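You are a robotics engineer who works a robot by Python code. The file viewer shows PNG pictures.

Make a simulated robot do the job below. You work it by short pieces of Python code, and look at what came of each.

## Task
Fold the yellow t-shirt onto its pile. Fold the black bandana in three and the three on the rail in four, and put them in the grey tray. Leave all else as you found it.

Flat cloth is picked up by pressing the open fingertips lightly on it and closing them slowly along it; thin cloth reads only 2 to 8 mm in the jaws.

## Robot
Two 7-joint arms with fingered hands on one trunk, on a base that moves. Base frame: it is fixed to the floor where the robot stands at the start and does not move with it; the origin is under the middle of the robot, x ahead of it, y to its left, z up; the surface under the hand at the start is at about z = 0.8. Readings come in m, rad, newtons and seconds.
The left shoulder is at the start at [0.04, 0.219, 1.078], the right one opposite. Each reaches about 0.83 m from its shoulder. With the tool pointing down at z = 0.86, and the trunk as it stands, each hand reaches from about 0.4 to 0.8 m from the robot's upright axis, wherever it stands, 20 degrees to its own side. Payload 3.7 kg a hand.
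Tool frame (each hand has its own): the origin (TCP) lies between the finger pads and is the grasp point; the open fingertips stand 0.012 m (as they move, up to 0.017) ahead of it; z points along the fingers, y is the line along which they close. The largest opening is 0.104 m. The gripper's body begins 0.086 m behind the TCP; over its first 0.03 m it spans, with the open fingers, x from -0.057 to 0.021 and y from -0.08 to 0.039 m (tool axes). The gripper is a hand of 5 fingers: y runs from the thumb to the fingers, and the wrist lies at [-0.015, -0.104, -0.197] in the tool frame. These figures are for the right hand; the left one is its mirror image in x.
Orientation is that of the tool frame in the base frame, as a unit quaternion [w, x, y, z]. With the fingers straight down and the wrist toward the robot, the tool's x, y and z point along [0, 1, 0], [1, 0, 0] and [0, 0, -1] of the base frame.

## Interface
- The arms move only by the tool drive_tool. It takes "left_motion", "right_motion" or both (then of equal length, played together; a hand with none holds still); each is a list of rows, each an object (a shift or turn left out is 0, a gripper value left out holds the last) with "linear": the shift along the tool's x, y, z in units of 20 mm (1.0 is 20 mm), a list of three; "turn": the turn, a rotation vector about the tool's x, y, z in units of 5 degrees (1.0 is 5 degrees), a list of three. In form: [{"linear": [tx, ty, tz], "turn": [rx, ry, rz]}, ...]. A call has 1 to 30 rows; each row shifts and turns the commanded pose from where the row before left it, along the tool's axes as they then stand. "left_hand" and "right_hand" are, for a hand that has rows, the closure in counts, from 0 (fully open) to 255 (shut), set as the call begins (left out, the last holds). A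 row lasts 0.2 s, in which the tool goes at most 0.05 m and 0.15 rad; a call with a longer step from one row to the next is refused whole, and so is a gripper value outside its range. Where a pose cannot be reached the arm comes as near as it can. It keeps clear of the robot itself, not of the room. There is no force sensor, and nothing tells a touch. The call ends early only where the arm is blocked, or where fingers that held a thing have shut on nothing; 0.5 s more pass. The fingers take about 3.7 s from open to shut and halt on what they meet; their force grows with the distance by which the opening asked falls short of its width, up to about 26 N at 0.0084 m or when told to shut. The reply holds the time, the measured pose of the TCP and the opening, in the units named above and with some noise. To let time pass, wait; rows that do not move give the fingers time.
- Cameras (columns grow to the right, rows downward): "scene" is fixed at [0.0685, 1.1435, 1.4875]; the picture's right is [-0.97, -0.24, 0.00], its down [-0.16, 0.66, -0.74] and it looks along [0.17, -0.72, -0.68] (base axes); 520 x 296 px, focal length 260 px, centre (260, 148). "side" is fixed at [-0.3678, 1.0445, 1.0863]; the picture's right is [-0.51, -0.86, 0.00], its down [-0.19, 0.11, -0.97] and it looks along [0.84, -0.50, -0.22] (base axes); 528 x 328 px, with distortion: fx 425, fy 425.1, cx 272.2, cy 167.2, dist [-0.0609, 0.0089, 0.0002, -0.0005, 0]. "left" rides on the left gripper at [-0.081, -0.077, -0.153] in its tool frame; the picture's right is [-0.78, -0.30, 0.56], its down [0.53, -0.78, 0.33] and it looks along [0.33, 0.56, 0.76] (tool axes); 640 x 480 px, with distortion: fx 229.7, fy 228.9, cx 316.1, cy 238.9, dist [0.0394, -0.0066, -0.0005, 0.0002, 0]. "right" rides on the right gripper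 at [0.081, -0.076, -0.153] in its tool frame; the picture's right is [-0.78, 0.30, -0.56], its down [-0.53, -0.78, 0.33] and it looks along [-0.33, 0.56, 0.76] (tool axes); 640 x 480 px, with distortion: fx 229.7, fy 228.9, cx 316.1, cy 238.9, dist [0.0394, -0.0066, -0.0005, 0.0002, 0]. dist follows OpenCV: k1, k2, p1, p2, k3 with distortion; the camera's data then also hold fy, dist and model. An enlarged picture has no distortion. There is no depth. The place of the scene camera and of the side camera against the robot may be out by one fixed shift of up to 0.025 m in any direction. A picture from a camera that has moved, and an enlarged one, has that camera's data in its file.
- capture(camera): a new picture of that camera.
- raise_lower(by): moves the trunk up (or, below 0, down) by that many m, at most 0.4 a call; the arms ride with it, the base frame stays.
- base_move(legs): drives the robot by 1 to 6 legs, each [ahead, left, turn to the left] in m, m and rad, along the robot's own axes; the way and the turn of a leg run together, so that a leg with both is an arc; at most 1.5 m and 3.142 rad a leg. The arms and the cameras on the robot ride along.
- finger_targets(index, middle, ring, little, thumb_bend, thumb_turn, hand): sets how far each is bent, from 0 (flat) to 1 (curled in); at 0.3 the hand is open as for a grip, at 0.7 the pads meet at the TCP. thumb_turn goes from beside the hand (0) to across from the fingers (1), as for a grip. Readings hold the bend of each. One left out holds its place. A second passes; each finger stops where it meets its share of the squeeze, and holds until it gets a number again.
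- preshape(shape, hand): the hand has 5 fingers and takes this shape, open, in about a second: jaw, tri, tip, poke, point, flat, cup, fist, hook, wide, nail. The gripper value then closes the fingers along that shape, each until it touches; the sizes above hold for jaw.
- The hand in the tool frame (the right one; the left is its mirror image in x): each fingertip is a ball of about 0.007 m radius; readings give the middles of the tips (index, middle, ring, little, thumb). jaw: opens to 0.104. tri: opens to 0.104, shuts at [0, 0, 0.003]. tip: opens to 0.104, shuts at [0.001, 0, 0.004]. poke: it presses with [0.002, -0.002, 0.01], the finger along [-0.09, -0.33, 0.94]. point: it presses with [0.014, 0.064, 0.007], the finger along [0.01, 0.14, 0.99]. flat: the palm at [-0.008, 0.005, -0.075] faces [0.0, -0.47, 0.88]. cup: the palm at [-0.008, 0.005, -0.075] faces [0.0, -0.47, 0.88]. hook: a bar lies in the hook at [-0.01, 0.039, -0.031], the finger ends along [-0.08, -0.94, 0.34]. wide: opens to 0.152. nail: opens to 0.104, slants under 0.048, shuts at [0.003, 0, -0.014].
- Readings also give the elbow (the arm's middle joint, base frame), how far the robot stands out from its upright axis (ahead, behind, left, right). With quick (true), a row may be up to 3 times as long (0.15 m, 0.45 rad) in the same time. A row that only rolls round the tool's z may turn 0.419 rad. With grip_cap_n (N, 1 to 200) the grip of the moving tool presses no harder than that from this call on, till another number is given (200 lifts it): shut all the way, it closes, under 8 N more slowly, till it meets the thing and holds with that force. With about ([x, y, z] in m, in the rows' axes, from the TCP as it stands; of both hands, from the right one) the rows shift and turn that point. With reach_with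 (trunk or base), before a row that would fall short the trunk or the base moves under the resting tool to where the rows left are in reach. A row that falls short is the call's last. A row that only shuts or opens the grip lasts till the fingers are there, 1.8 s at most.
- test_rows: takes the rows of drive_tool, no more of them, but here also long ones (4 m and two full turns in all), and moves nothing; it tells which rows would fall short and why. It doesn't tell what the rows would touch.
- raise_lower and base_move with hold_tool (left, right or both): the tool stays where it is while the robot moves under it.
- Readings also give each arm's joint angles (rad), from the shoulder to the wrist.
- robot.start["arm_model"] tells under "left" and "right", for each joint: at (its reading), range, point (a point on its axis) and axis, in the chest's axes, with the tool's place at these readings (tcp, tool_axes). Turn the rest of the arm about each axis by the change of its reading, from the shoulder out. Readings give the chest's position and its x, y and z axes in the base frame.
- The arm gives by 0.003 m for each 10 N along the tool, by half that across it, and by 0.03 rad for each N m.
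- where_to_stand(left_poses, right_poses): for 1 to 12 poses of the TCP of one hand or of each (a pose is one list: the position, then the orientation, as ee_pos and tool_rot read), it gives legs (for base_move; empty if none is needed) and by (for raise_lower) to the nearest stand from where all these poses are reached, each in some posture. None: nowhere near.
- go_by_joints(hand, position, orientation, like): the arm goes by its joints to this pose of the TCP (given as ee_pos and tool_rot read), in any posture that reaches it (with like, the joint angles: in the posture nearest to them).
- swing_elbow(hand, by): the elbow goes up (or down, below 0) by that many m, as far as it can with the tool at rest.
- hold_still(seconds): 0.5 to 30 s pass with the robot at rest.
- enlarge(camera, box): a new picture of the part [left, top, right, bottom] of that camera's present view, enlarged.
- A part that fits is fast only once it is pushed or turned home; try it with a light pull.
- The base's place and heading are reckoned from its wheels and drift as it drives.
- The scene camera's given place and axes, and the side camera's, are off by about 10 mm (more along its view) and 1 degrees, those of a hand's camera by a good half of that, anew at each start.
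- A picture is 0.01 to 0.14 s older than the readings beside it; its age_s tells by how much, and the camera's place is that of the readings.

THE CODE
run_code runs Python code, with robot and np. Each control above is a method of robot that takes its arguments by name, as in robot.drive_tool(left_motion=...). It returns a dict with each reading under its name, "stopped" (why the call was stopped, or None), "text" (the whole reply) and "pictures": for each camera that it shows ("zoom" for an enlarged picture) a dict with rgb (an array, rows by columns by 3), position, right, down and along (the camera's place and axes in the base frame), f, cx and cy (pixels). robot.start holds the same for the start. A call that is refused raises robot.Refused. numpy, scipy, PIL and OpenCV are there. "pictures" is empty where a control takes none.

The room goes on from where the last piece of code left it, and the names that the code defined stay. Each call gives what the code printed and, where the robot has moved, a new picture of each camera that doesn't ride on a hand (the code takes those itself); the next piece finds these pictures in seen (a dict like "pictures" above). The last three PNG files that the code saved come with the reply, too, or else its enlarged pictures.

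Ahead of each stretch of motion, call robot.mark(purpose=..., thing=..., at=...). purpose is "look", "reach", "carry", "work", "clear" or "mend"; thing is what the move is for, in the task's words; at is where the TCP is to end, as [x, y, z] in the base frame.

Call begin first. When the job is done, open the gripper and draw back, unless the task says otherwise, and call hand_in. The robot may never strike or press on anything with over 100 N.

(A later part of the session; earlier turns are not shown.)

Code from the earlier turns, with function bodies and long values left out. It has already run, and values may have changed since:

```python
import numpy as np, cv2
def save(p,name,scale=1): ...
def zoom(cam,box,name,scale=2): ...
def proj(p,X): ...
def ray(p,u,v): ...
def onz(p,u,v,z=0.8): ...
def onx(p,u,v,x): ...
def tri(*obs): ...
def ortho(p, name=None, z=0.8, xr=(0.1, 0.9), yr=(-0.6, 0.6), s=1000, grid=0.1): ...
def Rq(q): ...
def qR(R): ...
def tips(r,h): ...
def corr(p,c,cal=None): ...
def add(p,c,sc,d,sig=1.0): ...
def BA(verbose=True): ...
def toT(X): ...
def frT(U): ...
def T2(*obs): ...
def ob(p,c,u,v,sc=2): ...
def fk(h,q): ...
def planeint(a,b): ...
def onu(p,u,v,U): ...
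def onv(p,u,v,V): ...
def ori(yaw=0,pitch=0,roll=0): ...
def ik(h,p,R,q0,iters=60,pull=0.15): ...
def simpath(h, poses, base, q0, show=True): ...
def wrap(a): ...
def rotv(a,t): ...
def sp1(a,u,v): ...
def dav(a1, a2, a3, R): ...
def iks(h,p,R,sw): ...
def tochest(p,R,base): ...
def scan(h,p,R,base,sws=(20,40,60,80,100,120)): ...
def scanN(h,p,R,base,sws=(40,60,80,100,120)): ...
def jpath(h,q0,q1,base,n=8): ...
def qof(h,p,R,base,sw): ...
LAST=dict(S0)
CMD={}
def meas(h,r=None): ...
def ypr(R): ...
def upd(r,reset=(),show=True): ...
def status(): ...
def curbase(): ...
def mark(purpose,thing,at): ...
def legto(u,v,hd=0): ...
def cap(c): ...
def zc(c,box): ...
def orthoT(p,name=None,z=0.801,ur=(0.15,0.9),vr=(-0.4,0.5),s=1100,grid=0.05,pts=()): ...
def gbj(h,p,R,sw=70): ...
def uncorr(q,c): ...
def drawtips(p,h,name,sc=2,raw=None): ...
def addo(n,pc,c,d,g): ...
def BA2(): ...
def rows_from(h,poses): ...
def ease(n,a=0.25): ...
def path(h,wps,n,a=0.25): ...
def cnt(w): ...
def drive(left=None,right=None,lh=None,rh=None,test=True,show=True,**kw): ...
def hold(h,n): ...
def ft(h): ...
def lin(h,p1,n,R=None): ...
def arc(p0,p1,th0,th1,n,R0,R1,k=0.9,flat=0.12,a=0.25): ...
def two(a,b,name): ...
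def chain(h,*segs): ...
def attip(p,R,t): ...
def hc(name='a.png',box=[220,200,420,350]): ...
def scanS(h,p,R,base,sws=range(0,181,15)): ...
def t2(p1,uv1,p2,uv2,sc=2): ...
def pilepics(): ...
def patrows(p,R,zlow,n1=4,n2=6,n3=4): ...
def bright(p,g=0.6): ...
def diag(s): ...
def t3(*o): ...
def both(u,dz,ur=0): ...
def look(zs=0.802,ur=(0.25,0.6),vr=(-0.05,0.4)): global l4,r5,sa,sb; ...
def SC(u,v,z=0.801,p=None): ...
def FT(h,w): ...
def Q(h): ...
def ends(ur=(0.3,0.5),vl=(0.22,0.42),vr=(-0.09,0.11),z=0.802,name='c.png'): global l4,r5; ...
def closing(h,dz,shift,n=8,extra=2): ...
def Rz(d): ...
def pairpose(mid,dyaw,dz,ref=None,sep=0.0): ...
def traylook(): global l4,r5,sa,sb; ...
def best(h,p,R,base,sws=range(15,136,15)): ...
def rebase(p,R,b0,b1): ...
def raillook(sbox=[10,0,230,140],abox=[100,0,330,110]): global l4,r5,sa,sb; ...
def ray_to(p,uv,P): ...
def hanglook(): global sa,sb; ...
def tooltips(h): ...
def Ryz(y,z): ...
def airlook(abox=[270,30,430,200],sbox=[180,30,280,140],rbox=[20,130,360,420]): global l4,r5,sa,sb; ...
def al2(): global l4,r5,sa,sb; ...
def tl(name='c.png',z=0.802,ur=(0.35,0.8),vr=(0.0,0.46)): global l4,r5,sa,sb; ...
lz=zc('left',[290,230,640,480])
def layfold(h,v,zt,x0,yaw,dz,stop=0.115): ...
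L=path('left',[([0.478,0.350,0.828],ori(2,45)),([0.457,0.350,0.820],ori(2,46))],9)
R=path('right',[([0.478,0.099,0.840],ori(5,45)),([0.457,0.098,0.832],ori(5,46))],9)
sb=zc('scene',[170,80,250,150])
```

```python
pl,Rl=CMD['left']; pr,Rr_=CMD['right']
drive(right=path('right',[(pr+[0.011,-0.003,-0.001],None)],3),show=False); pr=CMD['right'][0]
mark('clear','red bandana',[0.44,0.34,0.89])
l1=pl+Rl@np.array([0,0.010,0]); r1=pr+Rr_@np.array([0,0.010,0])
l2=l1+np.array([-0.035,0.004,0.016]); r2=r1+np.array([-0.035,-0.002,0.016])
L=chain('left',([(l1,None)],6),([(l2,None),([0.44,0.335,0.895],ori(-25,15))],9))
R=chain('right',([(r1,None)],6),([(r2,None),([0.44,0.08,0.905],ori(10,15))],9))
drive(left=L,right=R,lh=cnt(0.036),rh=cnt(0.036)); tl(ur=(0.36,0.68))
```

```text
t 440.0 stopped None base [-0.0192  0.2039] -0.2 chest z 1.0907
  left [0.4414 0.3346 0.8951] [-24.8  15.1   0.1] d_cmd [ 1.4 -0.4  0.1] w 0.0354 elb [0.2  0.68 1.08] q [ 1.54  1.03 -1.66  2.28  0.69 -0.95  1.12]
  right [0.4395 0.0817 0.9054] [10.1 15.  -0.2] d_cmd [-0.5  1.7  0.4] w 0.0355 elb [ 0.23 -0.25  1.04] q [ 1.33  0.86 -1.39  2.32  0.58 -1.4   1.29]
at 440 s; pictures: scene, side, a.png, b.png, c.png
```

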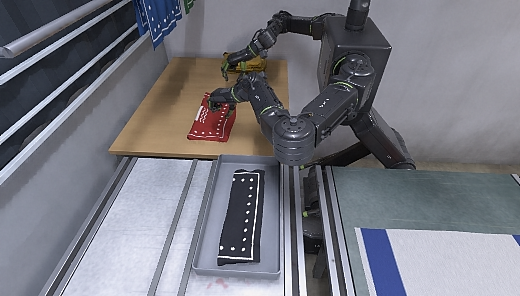

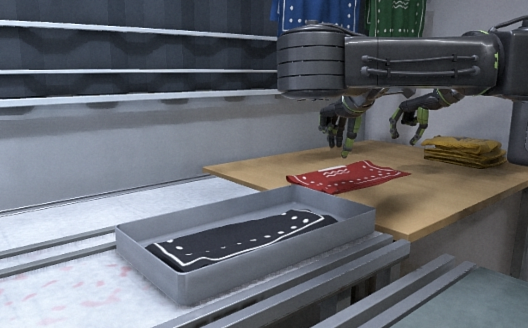

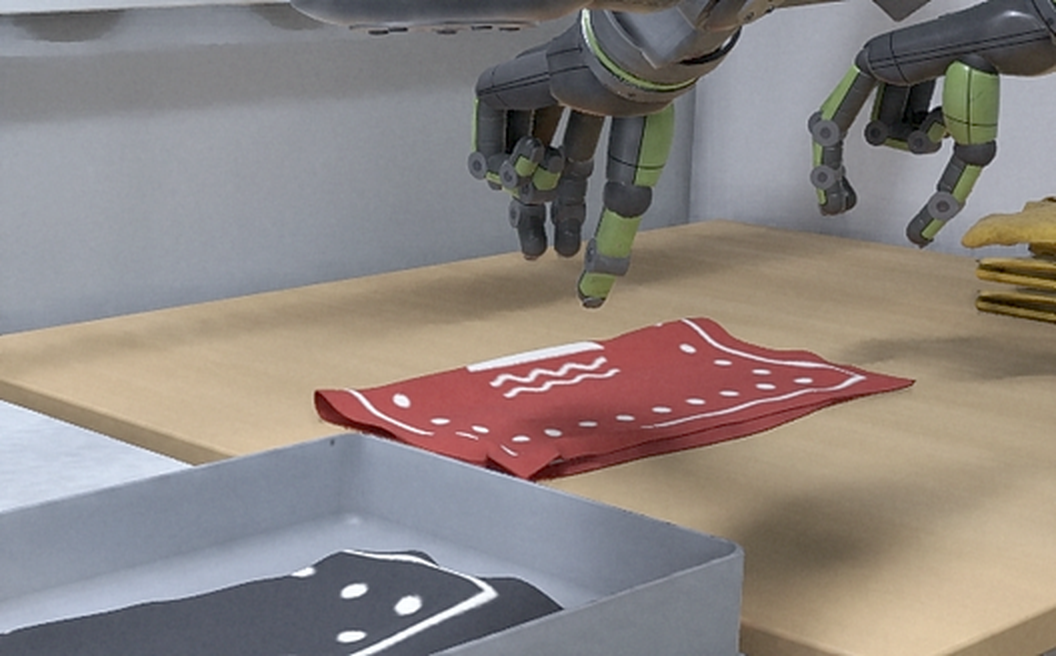

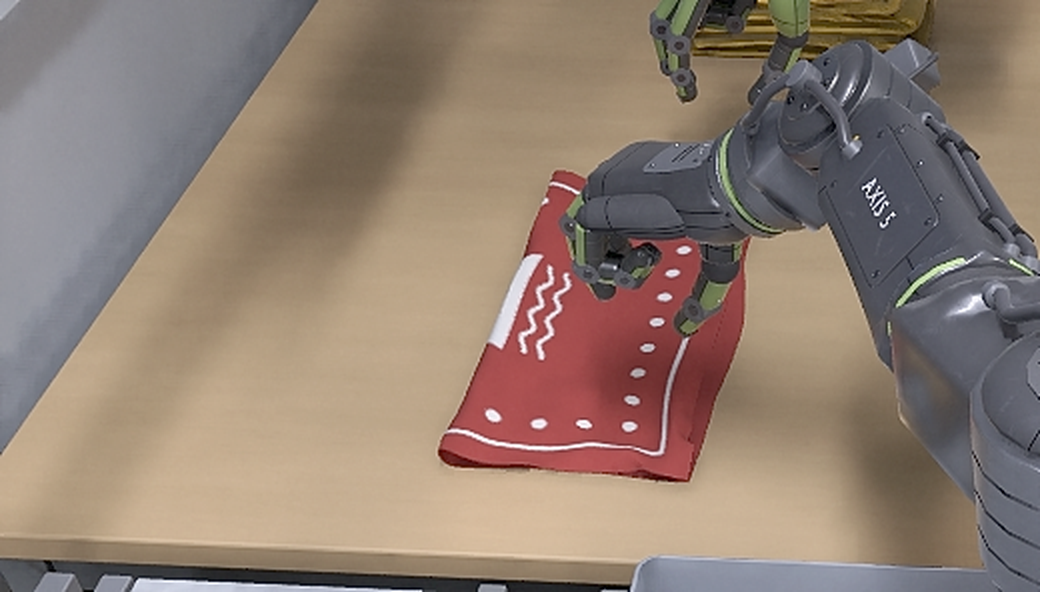

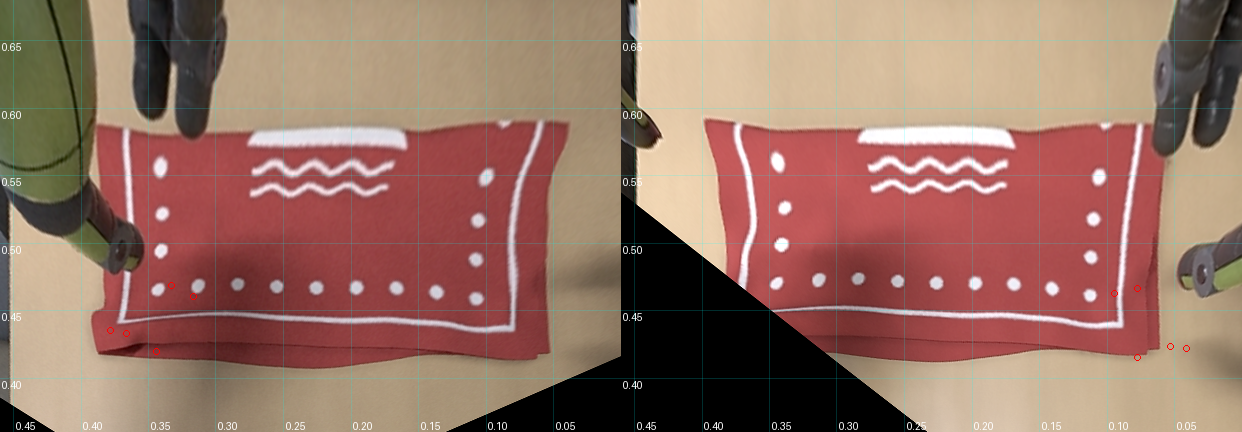

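```python
g=(np.array([0.497,0.079,0.8045]),ori(-90,-2))
L=path('left',[([0.47,0.22,0.905],ori(-58,6)),([0.496,0.085,0.875],ori(-88,-2)),(g[0]+[0,0,0.03],g[1])],20)
R=path('right',[([0.455,0.03,1.0],ori(8,55)),([0.48,0.0,1.12],ori(5,105))],16)
ql=simpath('left',L[4::5]+[g,(np.array([0.497,0.21,0.895]),ori(-90,20)),(np.array([0.497,0.345,0.828]),ori(-90,38))],curbase(),Q('left')); qr=simpath('right',R[3::4],curbase(),Q('right'))
```

```text
left [0.453 0.289 0.903] err 0.000 q [ 1.63  0.9  -1.7   2.11  1.   -0.8   0.78] elb [0.23 0.65 1.1 ] wr [0.35 0.39 1.08]
left [0.473 0.204 0.905] err 0.000 q [ 1.69  0.59 -1.73  1.75  1.57 -0.73  0.13] elb [0.29 0.58 1.12] wr [0.43 0.32 1.09]
left [0.494 0.095 0.883] err 0.000 q [ 1.58  0.14 -1.63  1.2   1.88 -0.94 -0.49] elb [0.34 0.44 1.1 ] wr [0.5  0.2  1.08]
left [0.497 0.079 0.834] err 0.000 q [ 1.48  0.03 -1.62  1.01  1.92 -0.99 -0.72] elb [0.33 0.41 1.06] wr [0.51 0.18 1.04]
left [0.497 0.079 0.804] err 0.000 q [ 1.43  0.02 -1.64  0.98  1.9  -0.95 -0.75] elb [0.33 0.4  1.05] wr [0.51 0.18 1.01]
left [0.497 0.21  0.895] err 0.000 q [ 1.33  0.56 -1.34  1.37  2.15 -0.98 -1.02] elb [0.29 0.57 1.03] wr [0.51 0.38 1.04]
left [0.497 0.345 0.828] err 0.000 q [ 0.93  0.71 -0.97  1.11  2.41 -1.28 -1.58] elb [0.23 0.61 0.95] wr [0.51 0.55 0.92]
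right [0.446 0.055 0.946] err 0.000 q [ 1.26  1.   -1.39  2.45  0.23 -1.32  1.38] elb [ 0.2  -0.28  1.04] wr [0.26 0.01 1.06]
right [0.457 0.026 1.012] err 0.000 q [ 1.1   1.14 -1.39  2.5  -0.45 -1.2   1.61] elb [ 0.15 -0.3   1.02] wr [ 0.24 -0.02  1.02]
right [0.471 0.007 1.078] err 0.000 q [ 0.99  1.11 -1.38  2.33 -1.09 -1.22  1.9 ] elb [ 0.15 -0.3   1.01] wr [ 0.27 -0.03  0.98]
right [ 0.48 -0.    1.12] err 0.000 q [ 1.    1.03 -1.35  2.15 -1.39 -1.3   2.07] elb [ 0.17 -0.28  1.  ] wr [ 0.32 -0.03  0.97]
at 440 s; pictures: none, as the robot has not moved
```

```python
R=path('right',[([0.47,0.08,1.04],ori(12,35)),([0.525,0.085,1.18],ori(10,70))],14)
qr=simpath('right',R[3::5],curbase(),Q('right'))
L=hold('left',3)+path('left',[([0.47,0.22,0.905],ori(-58,6)),([0.496,0.085,0.875],ori(-88,-2)),(g[0]+[0,0,0.03],g[1])],20)
mark('reach','red bandana',g[0])
drive(left=L,right=R,lh=cnt(0.042)); print(LAST['stands out'])
def lo(c,half=0.1,z=0.797,name='c.png',h='left'):
    global lz
    lz=zc(h,[180,180,470,400]); orthoT(bright(lz,0.7),name,z=z,ur=(c[0]-half,c[0]+half),vr=(c[1]-half,c[1]+half),s=3200,grid=0.02,pts=ft(h))
lo((0.5,0.1))
```

```text
right [0.453 0.08  0.974] err 0.000 q [ 1.4   0.89 -1.32  2.36  0.56 -1.38  1.28] elb [ 0.23 -0.25  1.06] wr [0.28 0.03 1.11]
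right [0.488 0.081 1.094] err 0.000 q [ 1.48  0.9  -1.23  2.36  0.3  -1.29  1.3 ] elb [ 0.23 -0.26  1.08] wr [0.28 0.02 1.15]
right [0.525 0.085 1.18 ] err 0.000 q [ 1.44  0.83 -1.2   2.24 -0.11 -1.17  1.4 ] elb [ 0.24 -0.24  1.07] wr [0.31 0.03 1.15]
t 445.7 stopped None base [-0.0192  0.2039] -0.2 chest z 1.0911
  left [0.4992 0.078  0.8342] [-89.7  -2.2   0.1] d_cmd [ 2.2 -1.  -0.3] w 0.0398 elb [0.33 0.41 1.06] q [ 1.47  0.03 -1.58  1.01  1.87 -1.   -0.7 ]
  right [0.5254 0.0855 1.1798] [ 9.9 70.1  0.1] d_cmd [ 0.4  0.5 -0.2] w 0.0355 elb [ 0.24 -0.24  1.07] q [ 1.44  0.84 -1.2   2.24 -0.11 -1.17  1.4 ]
[0.59, 0.38, 0.27, 0.51]
at 446 s; pictures: scene, side, c.png
```

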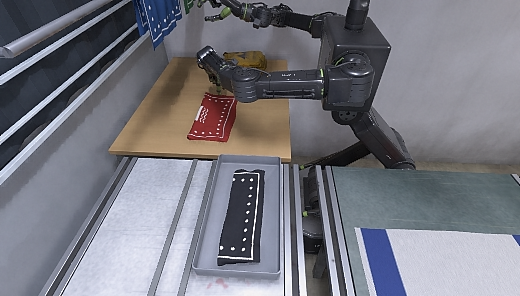

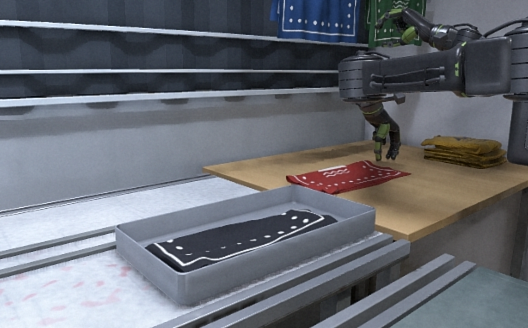

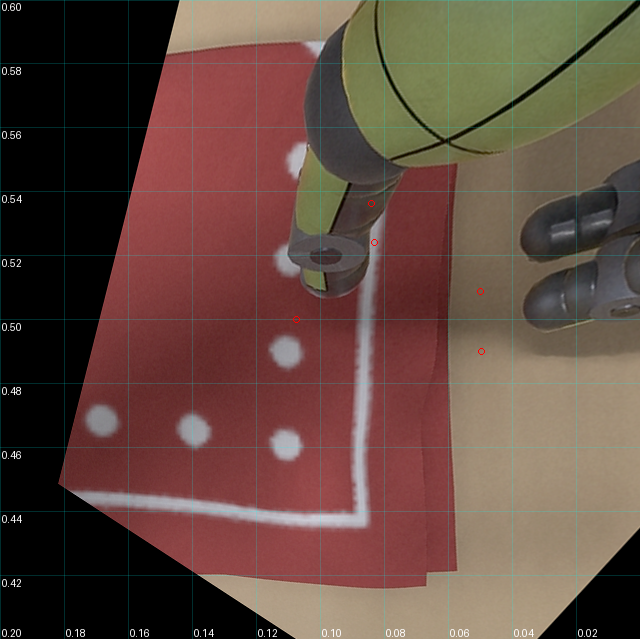

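```python
g=(np.array([0.492,0.081,0.8035]),ori(-90,-2))
drive(left=path('left',[g],5)+[g])
drive(left=closing('left',0,-0.018),lh=255,grip_cap_n=12)
mark('work','red bandana',[0.495,0.345,0.825])
drive(left=path('left',[([0.493,0.112,0.845],ori(-90,2))],6))
sa=zc('side',[280,130,420,205]); save(bright(sa,0.7),'a.png',2); lz=zc('left',[200,200,480,420]); save(bright(lz,0.7),'b.png',1.5); rz=zc('right',[150,280,450,480]); save(bright(rz,0.7),'c.png',1.5); print(tooltips('left')[[0,1,4]])
```

```text
t 447.3 stopped None base [-0.0192  0.2039] -0.2 chest z 1.0912
  left [0.4943 0.0792 0.8071] [-89.7  -1.8   0.3] d_cmd [ 2.3 -1.8  3.6] w 0.0409 elb [0.33 0.41 1.04] q [ 1.41  0.04 -1.59  1.02  1.84 -0.96 -0.71]
  right [0.5253 0.0854 1.1798] [ 9.7 70.   0.3] d_cmd [ 0.3  0.4 -0.2] w 0.0355 elb [ 0.24 -0.24  1.07] q [ 1.44  0.84 -1.2   2.24 -0.11 -1.17  1.4 ]
t 449.8 stopped None base [-0.0192  0.2039] -0.2 chest z 1.0911
  left [0.4933 0.0962 0.8073] [-89.8  -2.    0.3] d_cmd [ 1.3 -2.8  3.8] w 0.0 elb [0.33 0.43 1.04] q [ 1.41  0.09 -1.59  1.08  1.83 -0.97 -0.71]
  right [0.525  0.0857 1.1803] [10.  70.2  0.1] d_cmd [-0.   0.7  0.3] w 0.0355 elb [ 0.24 -0.24  1.07] q [ 1.44  0.84 -1.2   2.24 -0.11 -1.17  1.4 ]
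t 451.5 stopped None base [-0.0192  0.2039] -0.2 chest z 1.0907
  left [0.4949 0.111  0.8451] [-89.7   1.8  -0. ] d_cmd [ 1.9 -1.   0.1] w 0.0 elb [0.33 0.46 1.06] q [ 1.46  0.18 -1.55  1.17  1.89 -0.97 -0.71]
  right [0.5255 0.0858 1.1802] [ 9.7 70.   0.3] d_cmd [0.5 0.8 0.2] w 0.0355 elb [ 0.24 -0.24  1.07] q [ 1.45  0.84 -1.2   2.24 -0.11 -1.18  1.4 ]
[[-0.0088  0.0038  0.0052]
 [ 0.0124  0.0022  0.0052]
 [ 0.0017 -0.0096  0.0044]]
at 452 s; pictures: scene, side, a.png, b.png, c.png
```

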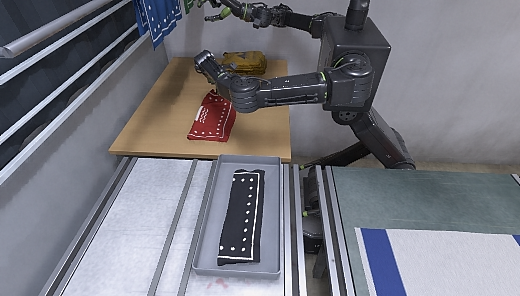

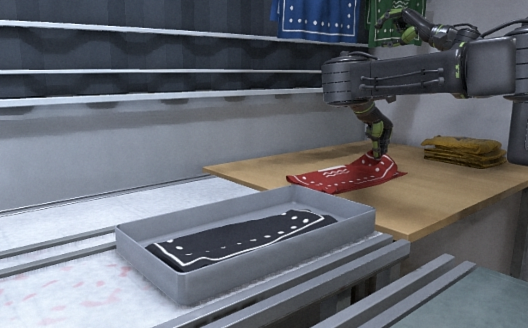

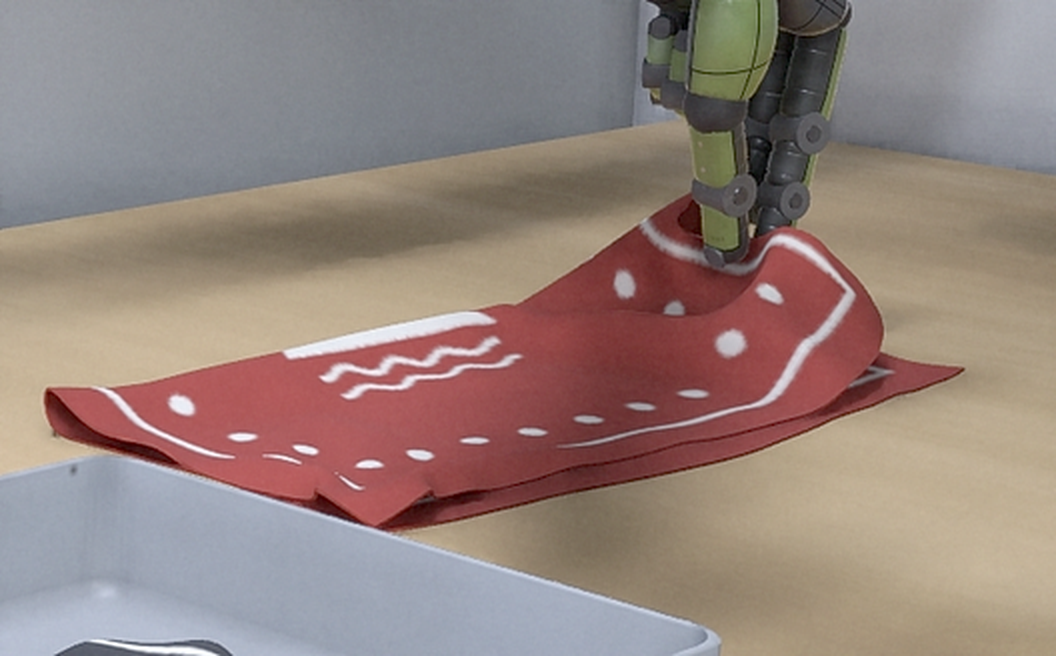

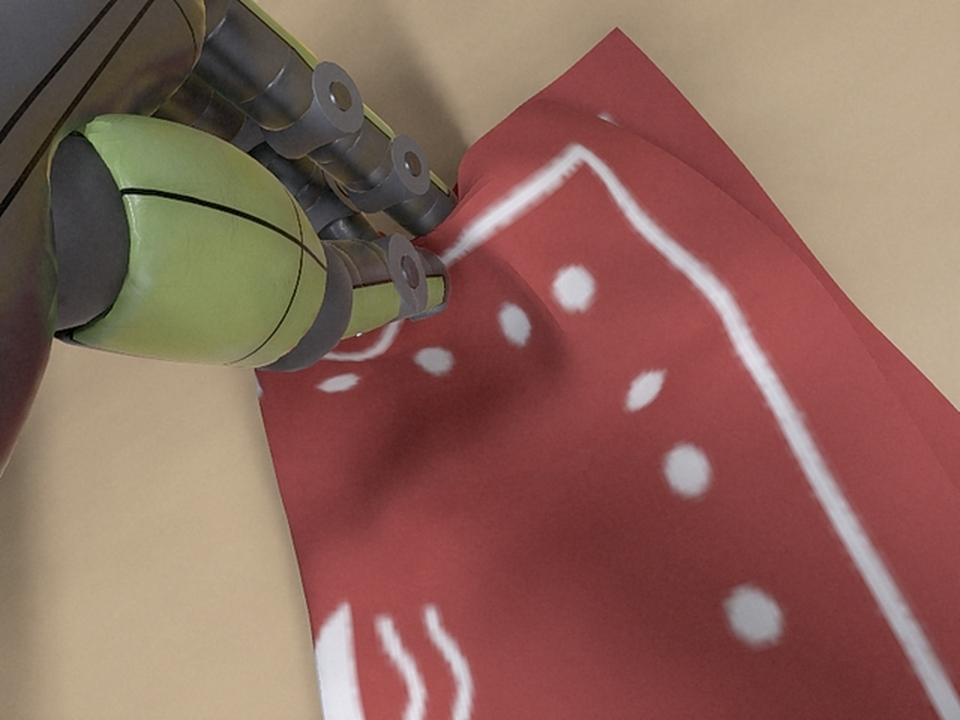

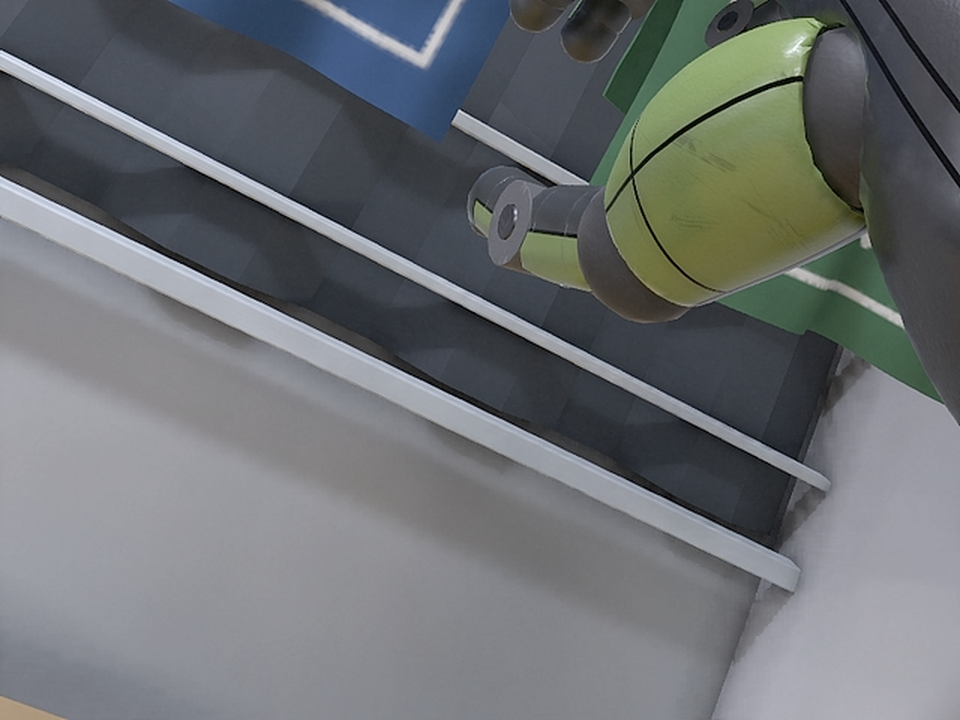

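```python
mark('mend','red bandana',[0.492,0.10,0.81])
drive(left=path('left',[([0.492,0.080,0.813],ori(-90,1))],6),show=False)
drive(left=chain('left',([([0.492,0.066,0.816],None)],5),([([0.492,0.08,0.835],None),([0.492,0.102,0.835],None)],6)),lh=cnt(0.046))
lo((0.5,0.11)); sa=zc('side',[320,130,420,195]); save(bright(sa,0.7),'a.png',2)
```

```text
t 455.9 stopped None base [-0.0192  0.2039] -0.2 chest z 1.0902
  left [0.4935 0.1004 0.8346] [-89.8   1.    0.1] d_cmd [ 1.5 -1.6 -0.4] w 0.0475 elb [0.33 0.45 1.05] q [ 1.45  0.14 -1.57  1.14  1.88 -0.96 -0.71]
  right [0.5254 0.0857 1.1796] [ 9.7 70.   0.3] d_cmd [ 0.4  0.7 -0.4] w 0.0355 elb [ 0.24 -0.24  1.07] q [ 1.45  0.84 -1.2   2.24 -0.11 -1.18  1.4 ]
at 456 s; pictures: scene, side, c.png, a.png
```

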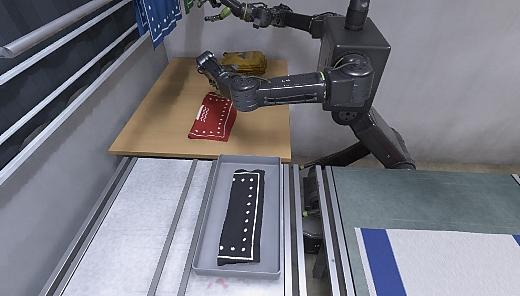

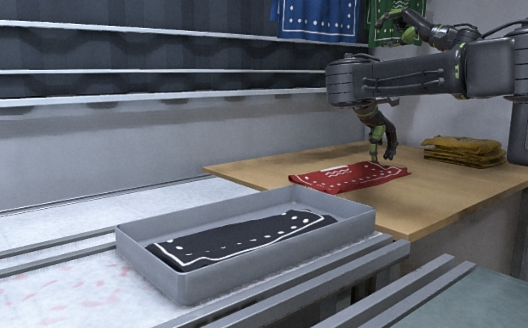

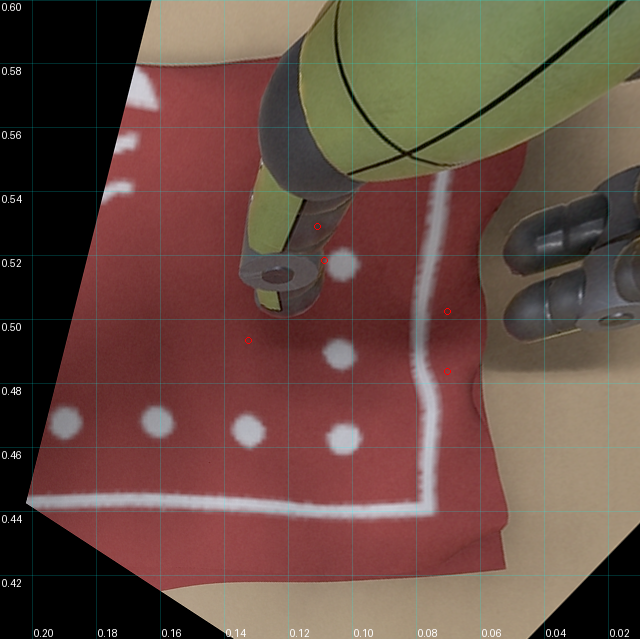

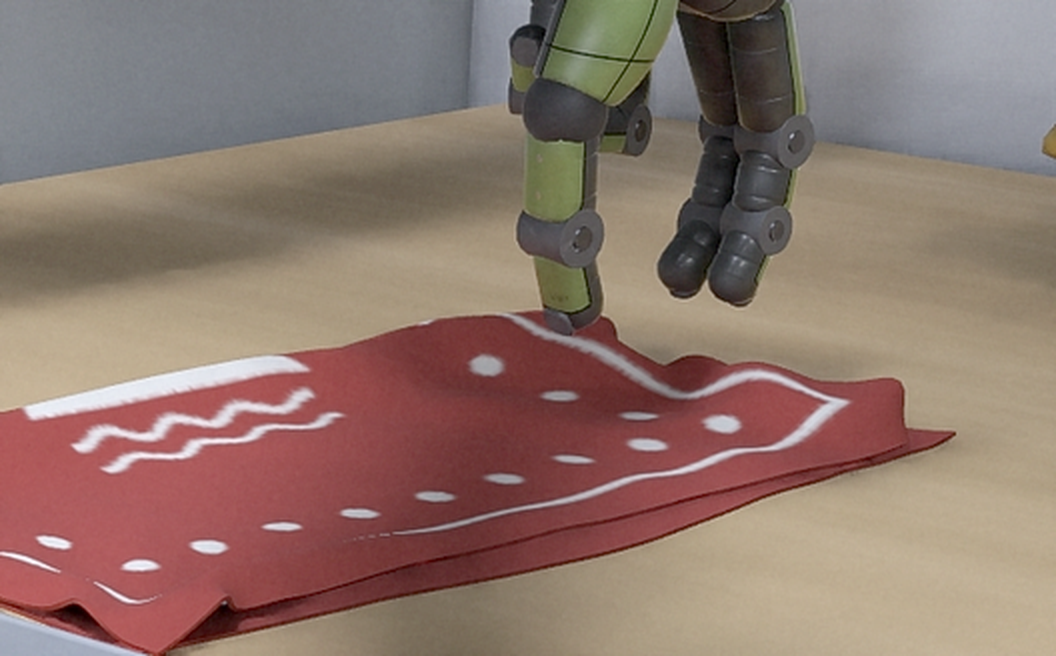

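```python
g=(np.array([0.491,0.103,0.8055]),ori(-90,1))
drive(left=path('left',[g],5)+[g]); print(ft('left')[[0,1,4]].round(4))
drive(left=closing('left',0,-0.020,n=9),lh=255,grip_cap_n=12); print(ft('left')[[0,1,4]].round(4))
s1=zc('side',[320,130,420,195]); l1=zc('left',[220,200,440,380])
drive(left=path('left',[([0.492,0.132,0.842],ori(-90,3))],6))
s2=zc('side',[320,130,420,195]); l2=zc('left',[220,200,440,380]); two(bright(s1,0.7),bright(s2,0.7),'a.png'); two(bright(l1,0.7),bright(l2,0.7),'b.png')
```

```text
t 457.5 stopped None base [-0.0192  0.2039] -0.2 chest z 1.0902
  left [0.4928 0.1017 0.8075] [-89.8   1.    0.1] d_cmd [ 1.8 -1.3  2. ] w 0.0457 elb [0.33 0.44 1.03] q [ 1.4   0.14 -1.57  1.12  1.85 -0.93 -0.74]
  right [0.525  0.086  1.1798] [ 9.9 70.1  0.1] d_cmd [-0.   1.  -0.2] w 0.0355 elb [ 0.24 -0.24  1.07] q [ 1.45  0.84 -1.2   2.24 -0.11 -1.17  1.4 ]
[[0.4833 0.0715 0.8039]
 [0.5023 0.0708 0.8039]
 [0.4926 0.1328 0.8041]]
t 460.2 stopped None base [-0.0192  0.2039] -0.2 chest z 1.0902
  left [0.4937 0.1212 0.8083] [-89.7   1.3   0.2] d_cmd [ 2.7 -1.8  2.8] w 0.0 elb [0.33 0.46 1.03] q [ 1.39  0.19 -1.56  1.17  1.85 -0.94 -0.74]
  right [0.5251 0.0861 1.1798] [ 9.9 70.1  0.1] d_cmd [ 0.1  1.1 -0.2] w 0.0355 elb [ 0.24 -0.24  1.07] q [ 1.45  0.84 -1.2   2.24 -0.11 -1.17  1.4 ]
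[[0.4835 0.1165 0.8037]
 [0.4999 0.1177 0.803 ]
 [0.4932 0.1321 0.8035]]
t 462.0 stopped None base [-0.0192  0.2039] -0.2 chest z 1.0895
  left [0.4939 0.1301 0.8417] [-89.8   3.    0.1] d_cmd [ 1.9 -1.9 -0.3] w 0.0 elb [0.33 0.48 1.05] q [ 1.44  0.25 -1.54  1.23  1.89 -0.96 -0.73]
  right [0.5254 0.0859 1.1796] [ 9.7 70.   0.3] d_cmd [ 0.4  0.9 -0.4] w 0.0355 elb [ 0.24 -0.24  1.07] q [ 1.45  0.84 -1.2   2.24 -0.1  -1.18  1.4 ]
at 462 s; pictures: scene, side, a.png, b.png
```

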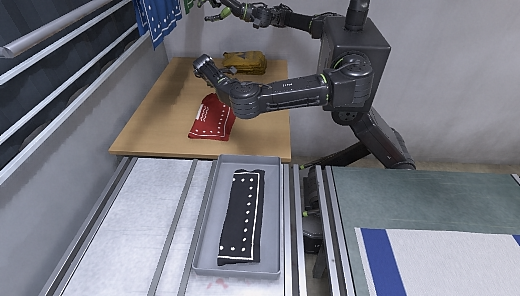

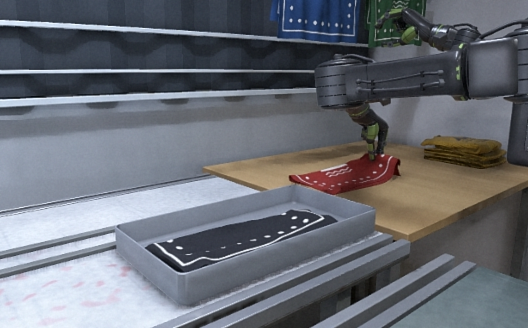

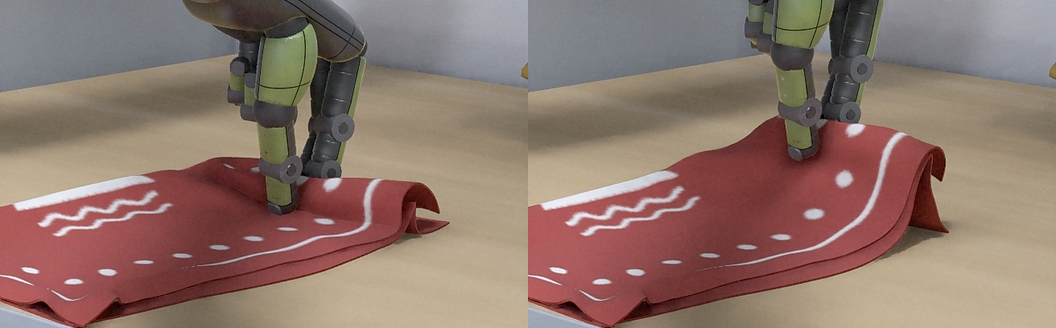

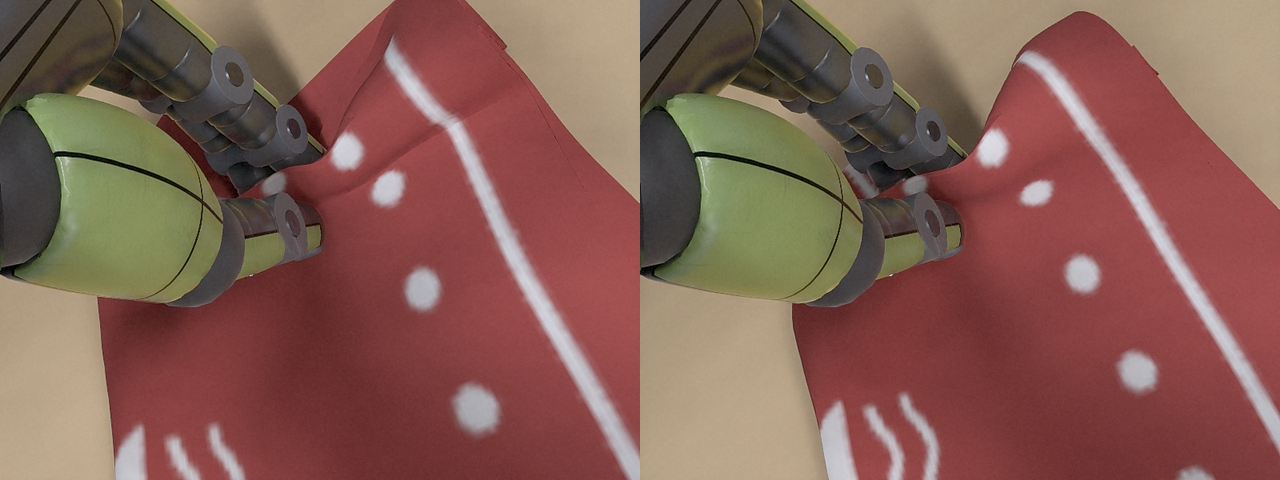

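```python
mark('work','red bandana',[0.492,0.312,0.825])
drive(left=path('left',[([0.492,0.185,0.870],ori(-90,12)),([0.492,0.245,0.864],ori(-90,26)),([0.492,0.29,0.838],ori(-90,38))],14))
def l3(abox=[260,130,400,205],sbox=[165,85,255,150],lbox=[180,170,500,420]):
    global sa,sb,lz
    sa=zc('side',abox); sb=zc('scene',sbox); lz=zc('left',lbox); save(bright(sa,0.7),'a.png',2); save(bright(sb,0.7),'b.png',2); save(bright(lz,0.7),'c.png',1.5)
l3()
```

```text
t 466.0 stopped None base [-0.0192  0.2039] -0.2 chest z 1.0896
  left [0.4935 0.2881 0.8371] [-89.8  37.9   0.2] d_cmd [ 1.5 -1.9 -0.9] w 0.0 elb [0.24 0.61 0.96] q [ 0.99  0.69 -1.09  1.25  2.43 -1.09 -1.5 ]
  right [0.5254 0.0871 1.1799] [10.1 70.1 -0.1] d_cmd [ 0.4  2.1 -0.1] w 0.0355 elb [ 0.24 -0.24  1.07] q [ 1.45  0.84 -1.2   2.24 -0.11 -1.17  1.4 ]
at 466 s; pictures: scene, side, a.png, b.png, c.png
```

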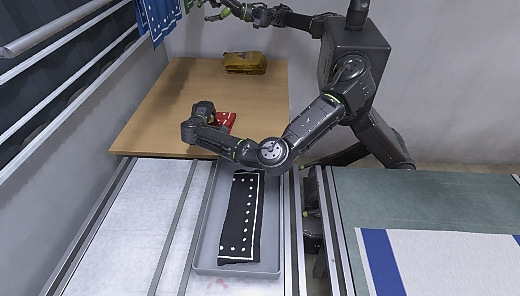

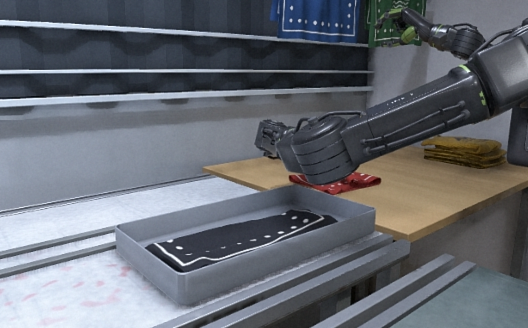

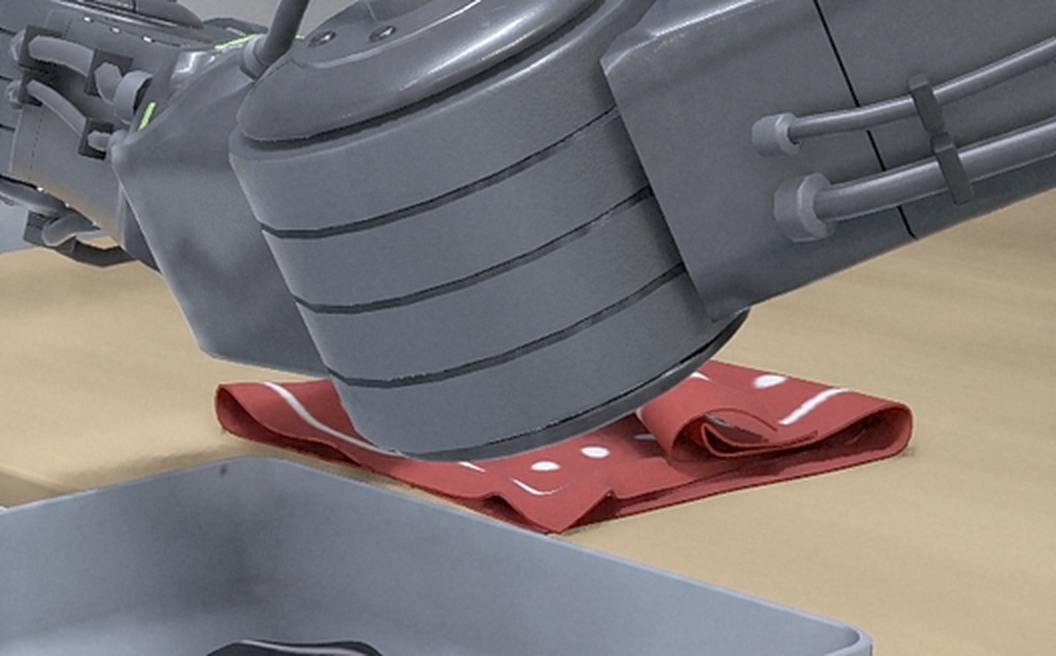

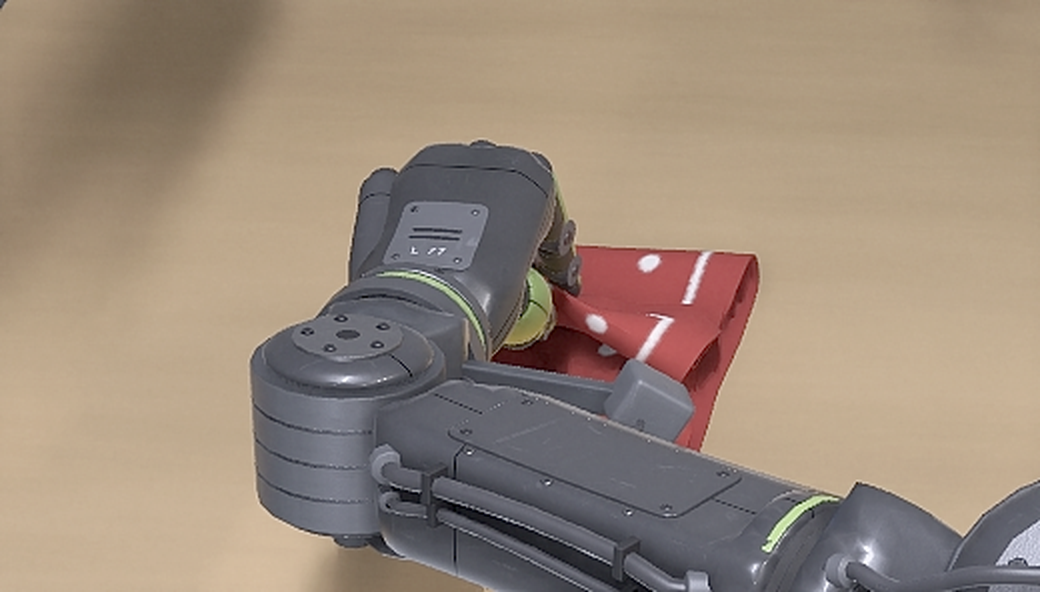

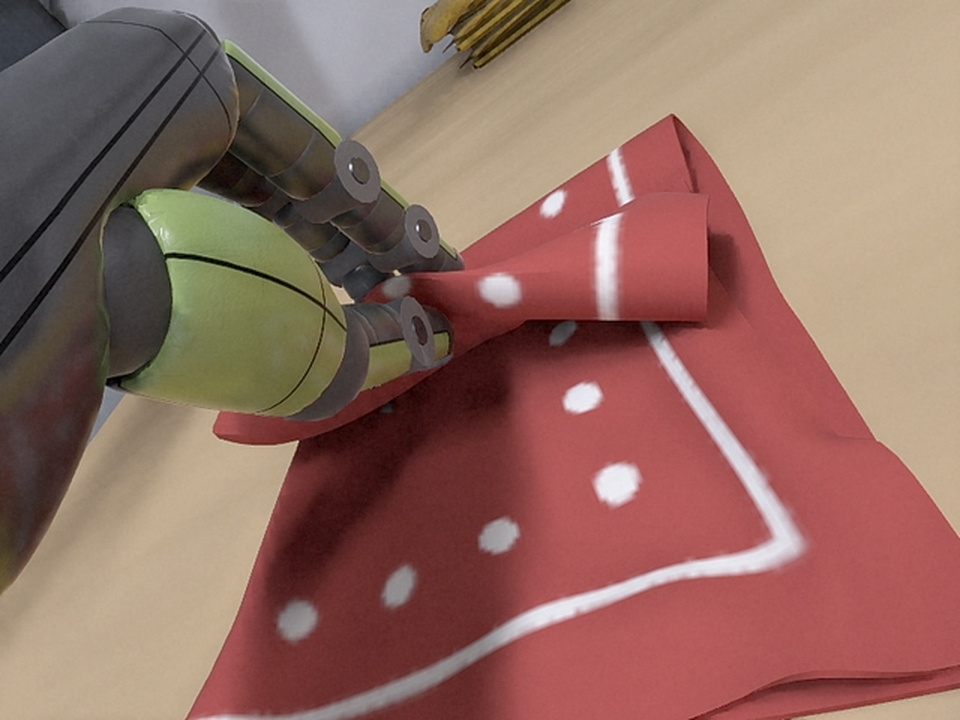

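```python
print('crease near',t2(sb,(757,262),sa,(912,420)))
def LZ(uv,z,sc=1.5): return toT(onz(lz,uv[0]/sc,uv[1]/sc,z)).round(3)
print('crease near (left cam)',LZ((675,117),0.815),'top hem',LZ((708,197),0.825),LZ((707,320),0.82),'bottom hem',LZ((745,220),0.797),LZ((875,440),0.80))
print('far side top',LZ((216,430),0.825),'bottom',LZ((298,445),0.808),LZ((250,600),0.808)); print('line corner',LZ((797,550),0.80),'dots',LZ((616,484),0.8),LZ((582,398),0.8),LZ((562,333),0.8))
```

```text
crease near (array([0.4147, 0.2084, 0.8104]), [0.0003, 0.0003])
crease near (left cam) [0.412 0.223 0.815] top hem [0.418 0.296 0.825] [0.43  0.327 0.82 ] bottom hem [0.413 0.267 0.797] [0.418 0.347 0.8  ]
far side top [0.594 0.267 0.825] bottom [0.567 0.274 0.808] [0.564 0.329 0.808]
line corner [0.436 0.36  0.8  ] dots [0.463 0.334 0.8  ] [0.468 0.306 0.8  ] [0.47  0.277 0.8  ]
at 466 s; pictures: none, as the robot has not moved
```

```python
drive(left=path('left',[([0.488,0.316,0.827],ori(-90,36))],6),show=False)
pl,Rl=CMD['left']; l1=pl+Rl@np.array([0,0.012,0])
mark('clear','red bandana',[0.49,0.36,0.90])
drive(left=chain('left',([(l1,None)],7),([(l1+[0,0.045,0.012],ori(-90,30)),([0.50,0.375,0.91],ori(-65,12))],11)),lh=cnt(0.04)); l3()
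```

```text
t 472.4 stopped None base [-0.0192  0.2039] -0.2 chest z 1.0904
  left [0.5015 0.3732 0.9098] [-64.7  12.3   0.1] d_cmd [ 1.5 -1.8 -0.2] w 0.0404 elb [0.21 0.67 1.05] q [ 1.35  0.97 -1.3   1.66  1.9  -0.92 -0.6 ]
  right [0.5254 0.0873 1.1799] [10.1 70.1 -0.1] d_cmd [ 0.4  2.3 -0.1] w 0.0355 elb [ 0.24 -0.24  1.07] q [ 1.45  0.84 -1.2   2.24 -0.11 -1.17  1.4 ]
at 472 s; pictures: scene, side, a.png, b.png, c.png
```

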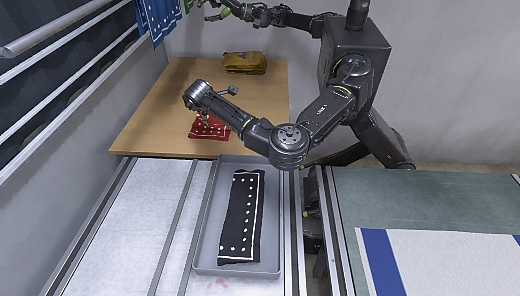

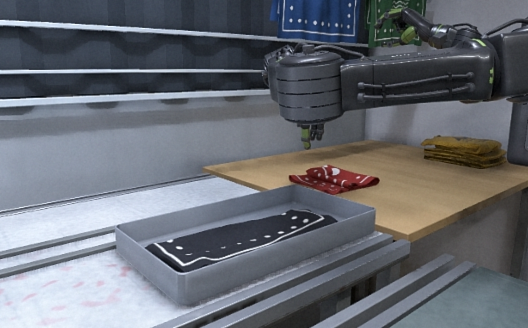

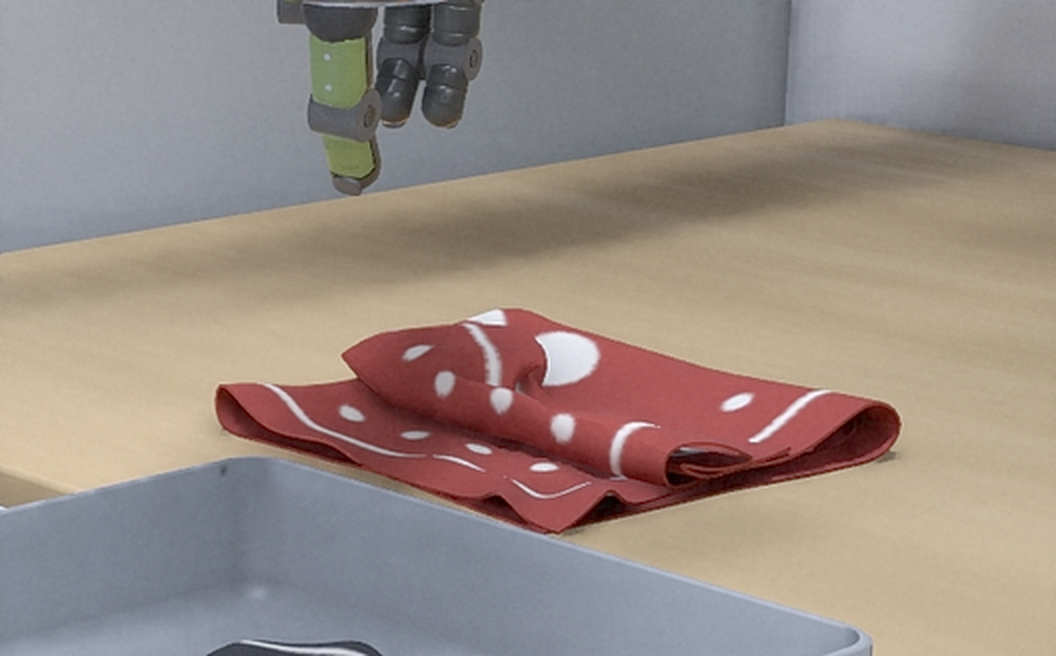

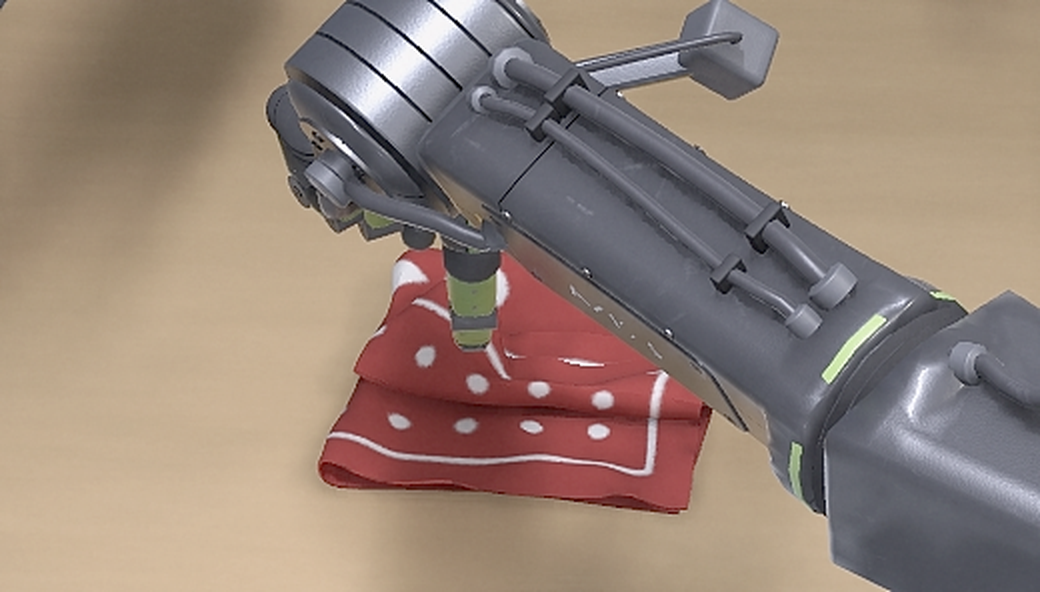

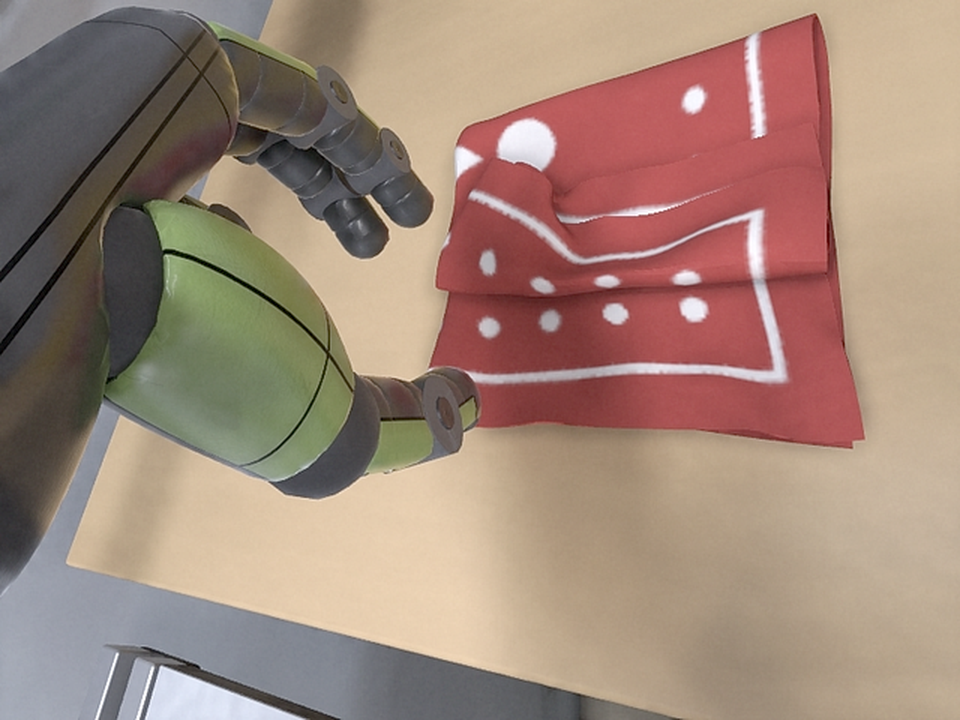

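```python
lz=zc('left',[250,160,520,360]); orthoT(bright(lz,0.7),'c.png',z=0.806,ur=(0.39,0.61),vr=(0.18,0.41),s=3200,grid=0.02)
Lp=[(np.array([0.495,0.228,0.85]),ori(-90,-6)),(np.array([0.495,0.228,0.81]),ori(-90,-6)),(np.array([0.48,0.29,0.98]),ori(-80,0)),(np.array([0.42,0.42,1.03]),ori(-20,5)),(np.array([0.36,0.50,1.03]),ori(40,5)),(np.array([0.325,0.52,1.0]),ori(90,5)),(np.array([0.325,0.66,0.835]),ori(90,-15)),(np.array([0.325,0.83,0.835]),ori(90,-15))]
q=simpath('left',Lp,curbase(),Q('left'))
```

```text
left [0.495 0.228 0.85 ] err 0.000 q [ 1.43  0.42 -1.46  1.33  1.79 -1.17 -0.73] elb [0.31 0.53 1.05] wr [0.51 0.31 1.06]
left [0.495 0.228 0.81 ] err 0.000 q [ 1.37  0.41 -1.49  1.31  1.76 -1.11 -0.77] elb [0.31 0.53 1.03] wr [0.51 0.31 1.02]
left [0.48 0.29 0.98] err 0.000 q [ 1.6   0.67 -1.34  1.54  1.91 -1.26 -0.53] elb [0.28 0.6  1.1 ] wr [0.48 0.4  1.18]
left [0.42 0.42 1.03] err 0.000 q [ 1.82  1.19 -1.39  2.16  1.43 -1.28  0.68] elb [0.15 0.71 1.13] wr [0.31 0.48 1.22]
left [0.36 0.5  1.03] err 0.000 q [ 2.04  1.15 -1.56  2.36  1.29 -1.95  1.74] elb [0.15 0.7  1.16] wr [0.26 0.43 1.22]
left [0.325 0.52  1.   ] err 0.000 q [ 2.41  0.87 -2.19  2.22  1.71 -2.    2.67] elb [0.17 0.65 1.25] wr [0.31 0.4  1.19]
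left [0.325 0.66  0.835] err 0.000 q [ 2.05  1.54 -2.2   2.05  1.18 -1.63  2.1 ] elb [0.05 0.74 1.09] wr [0.31 0.61 1.05]
left [0.325 0.83  0.835] err 0.000 q [ 1.87  1.63 -1.98  1.54  1.17 -1.44  1.54] elb [0.02 0.74 1.08] wr [0.31 0.78 1.05]
at 472 s; pictures: c.png
```

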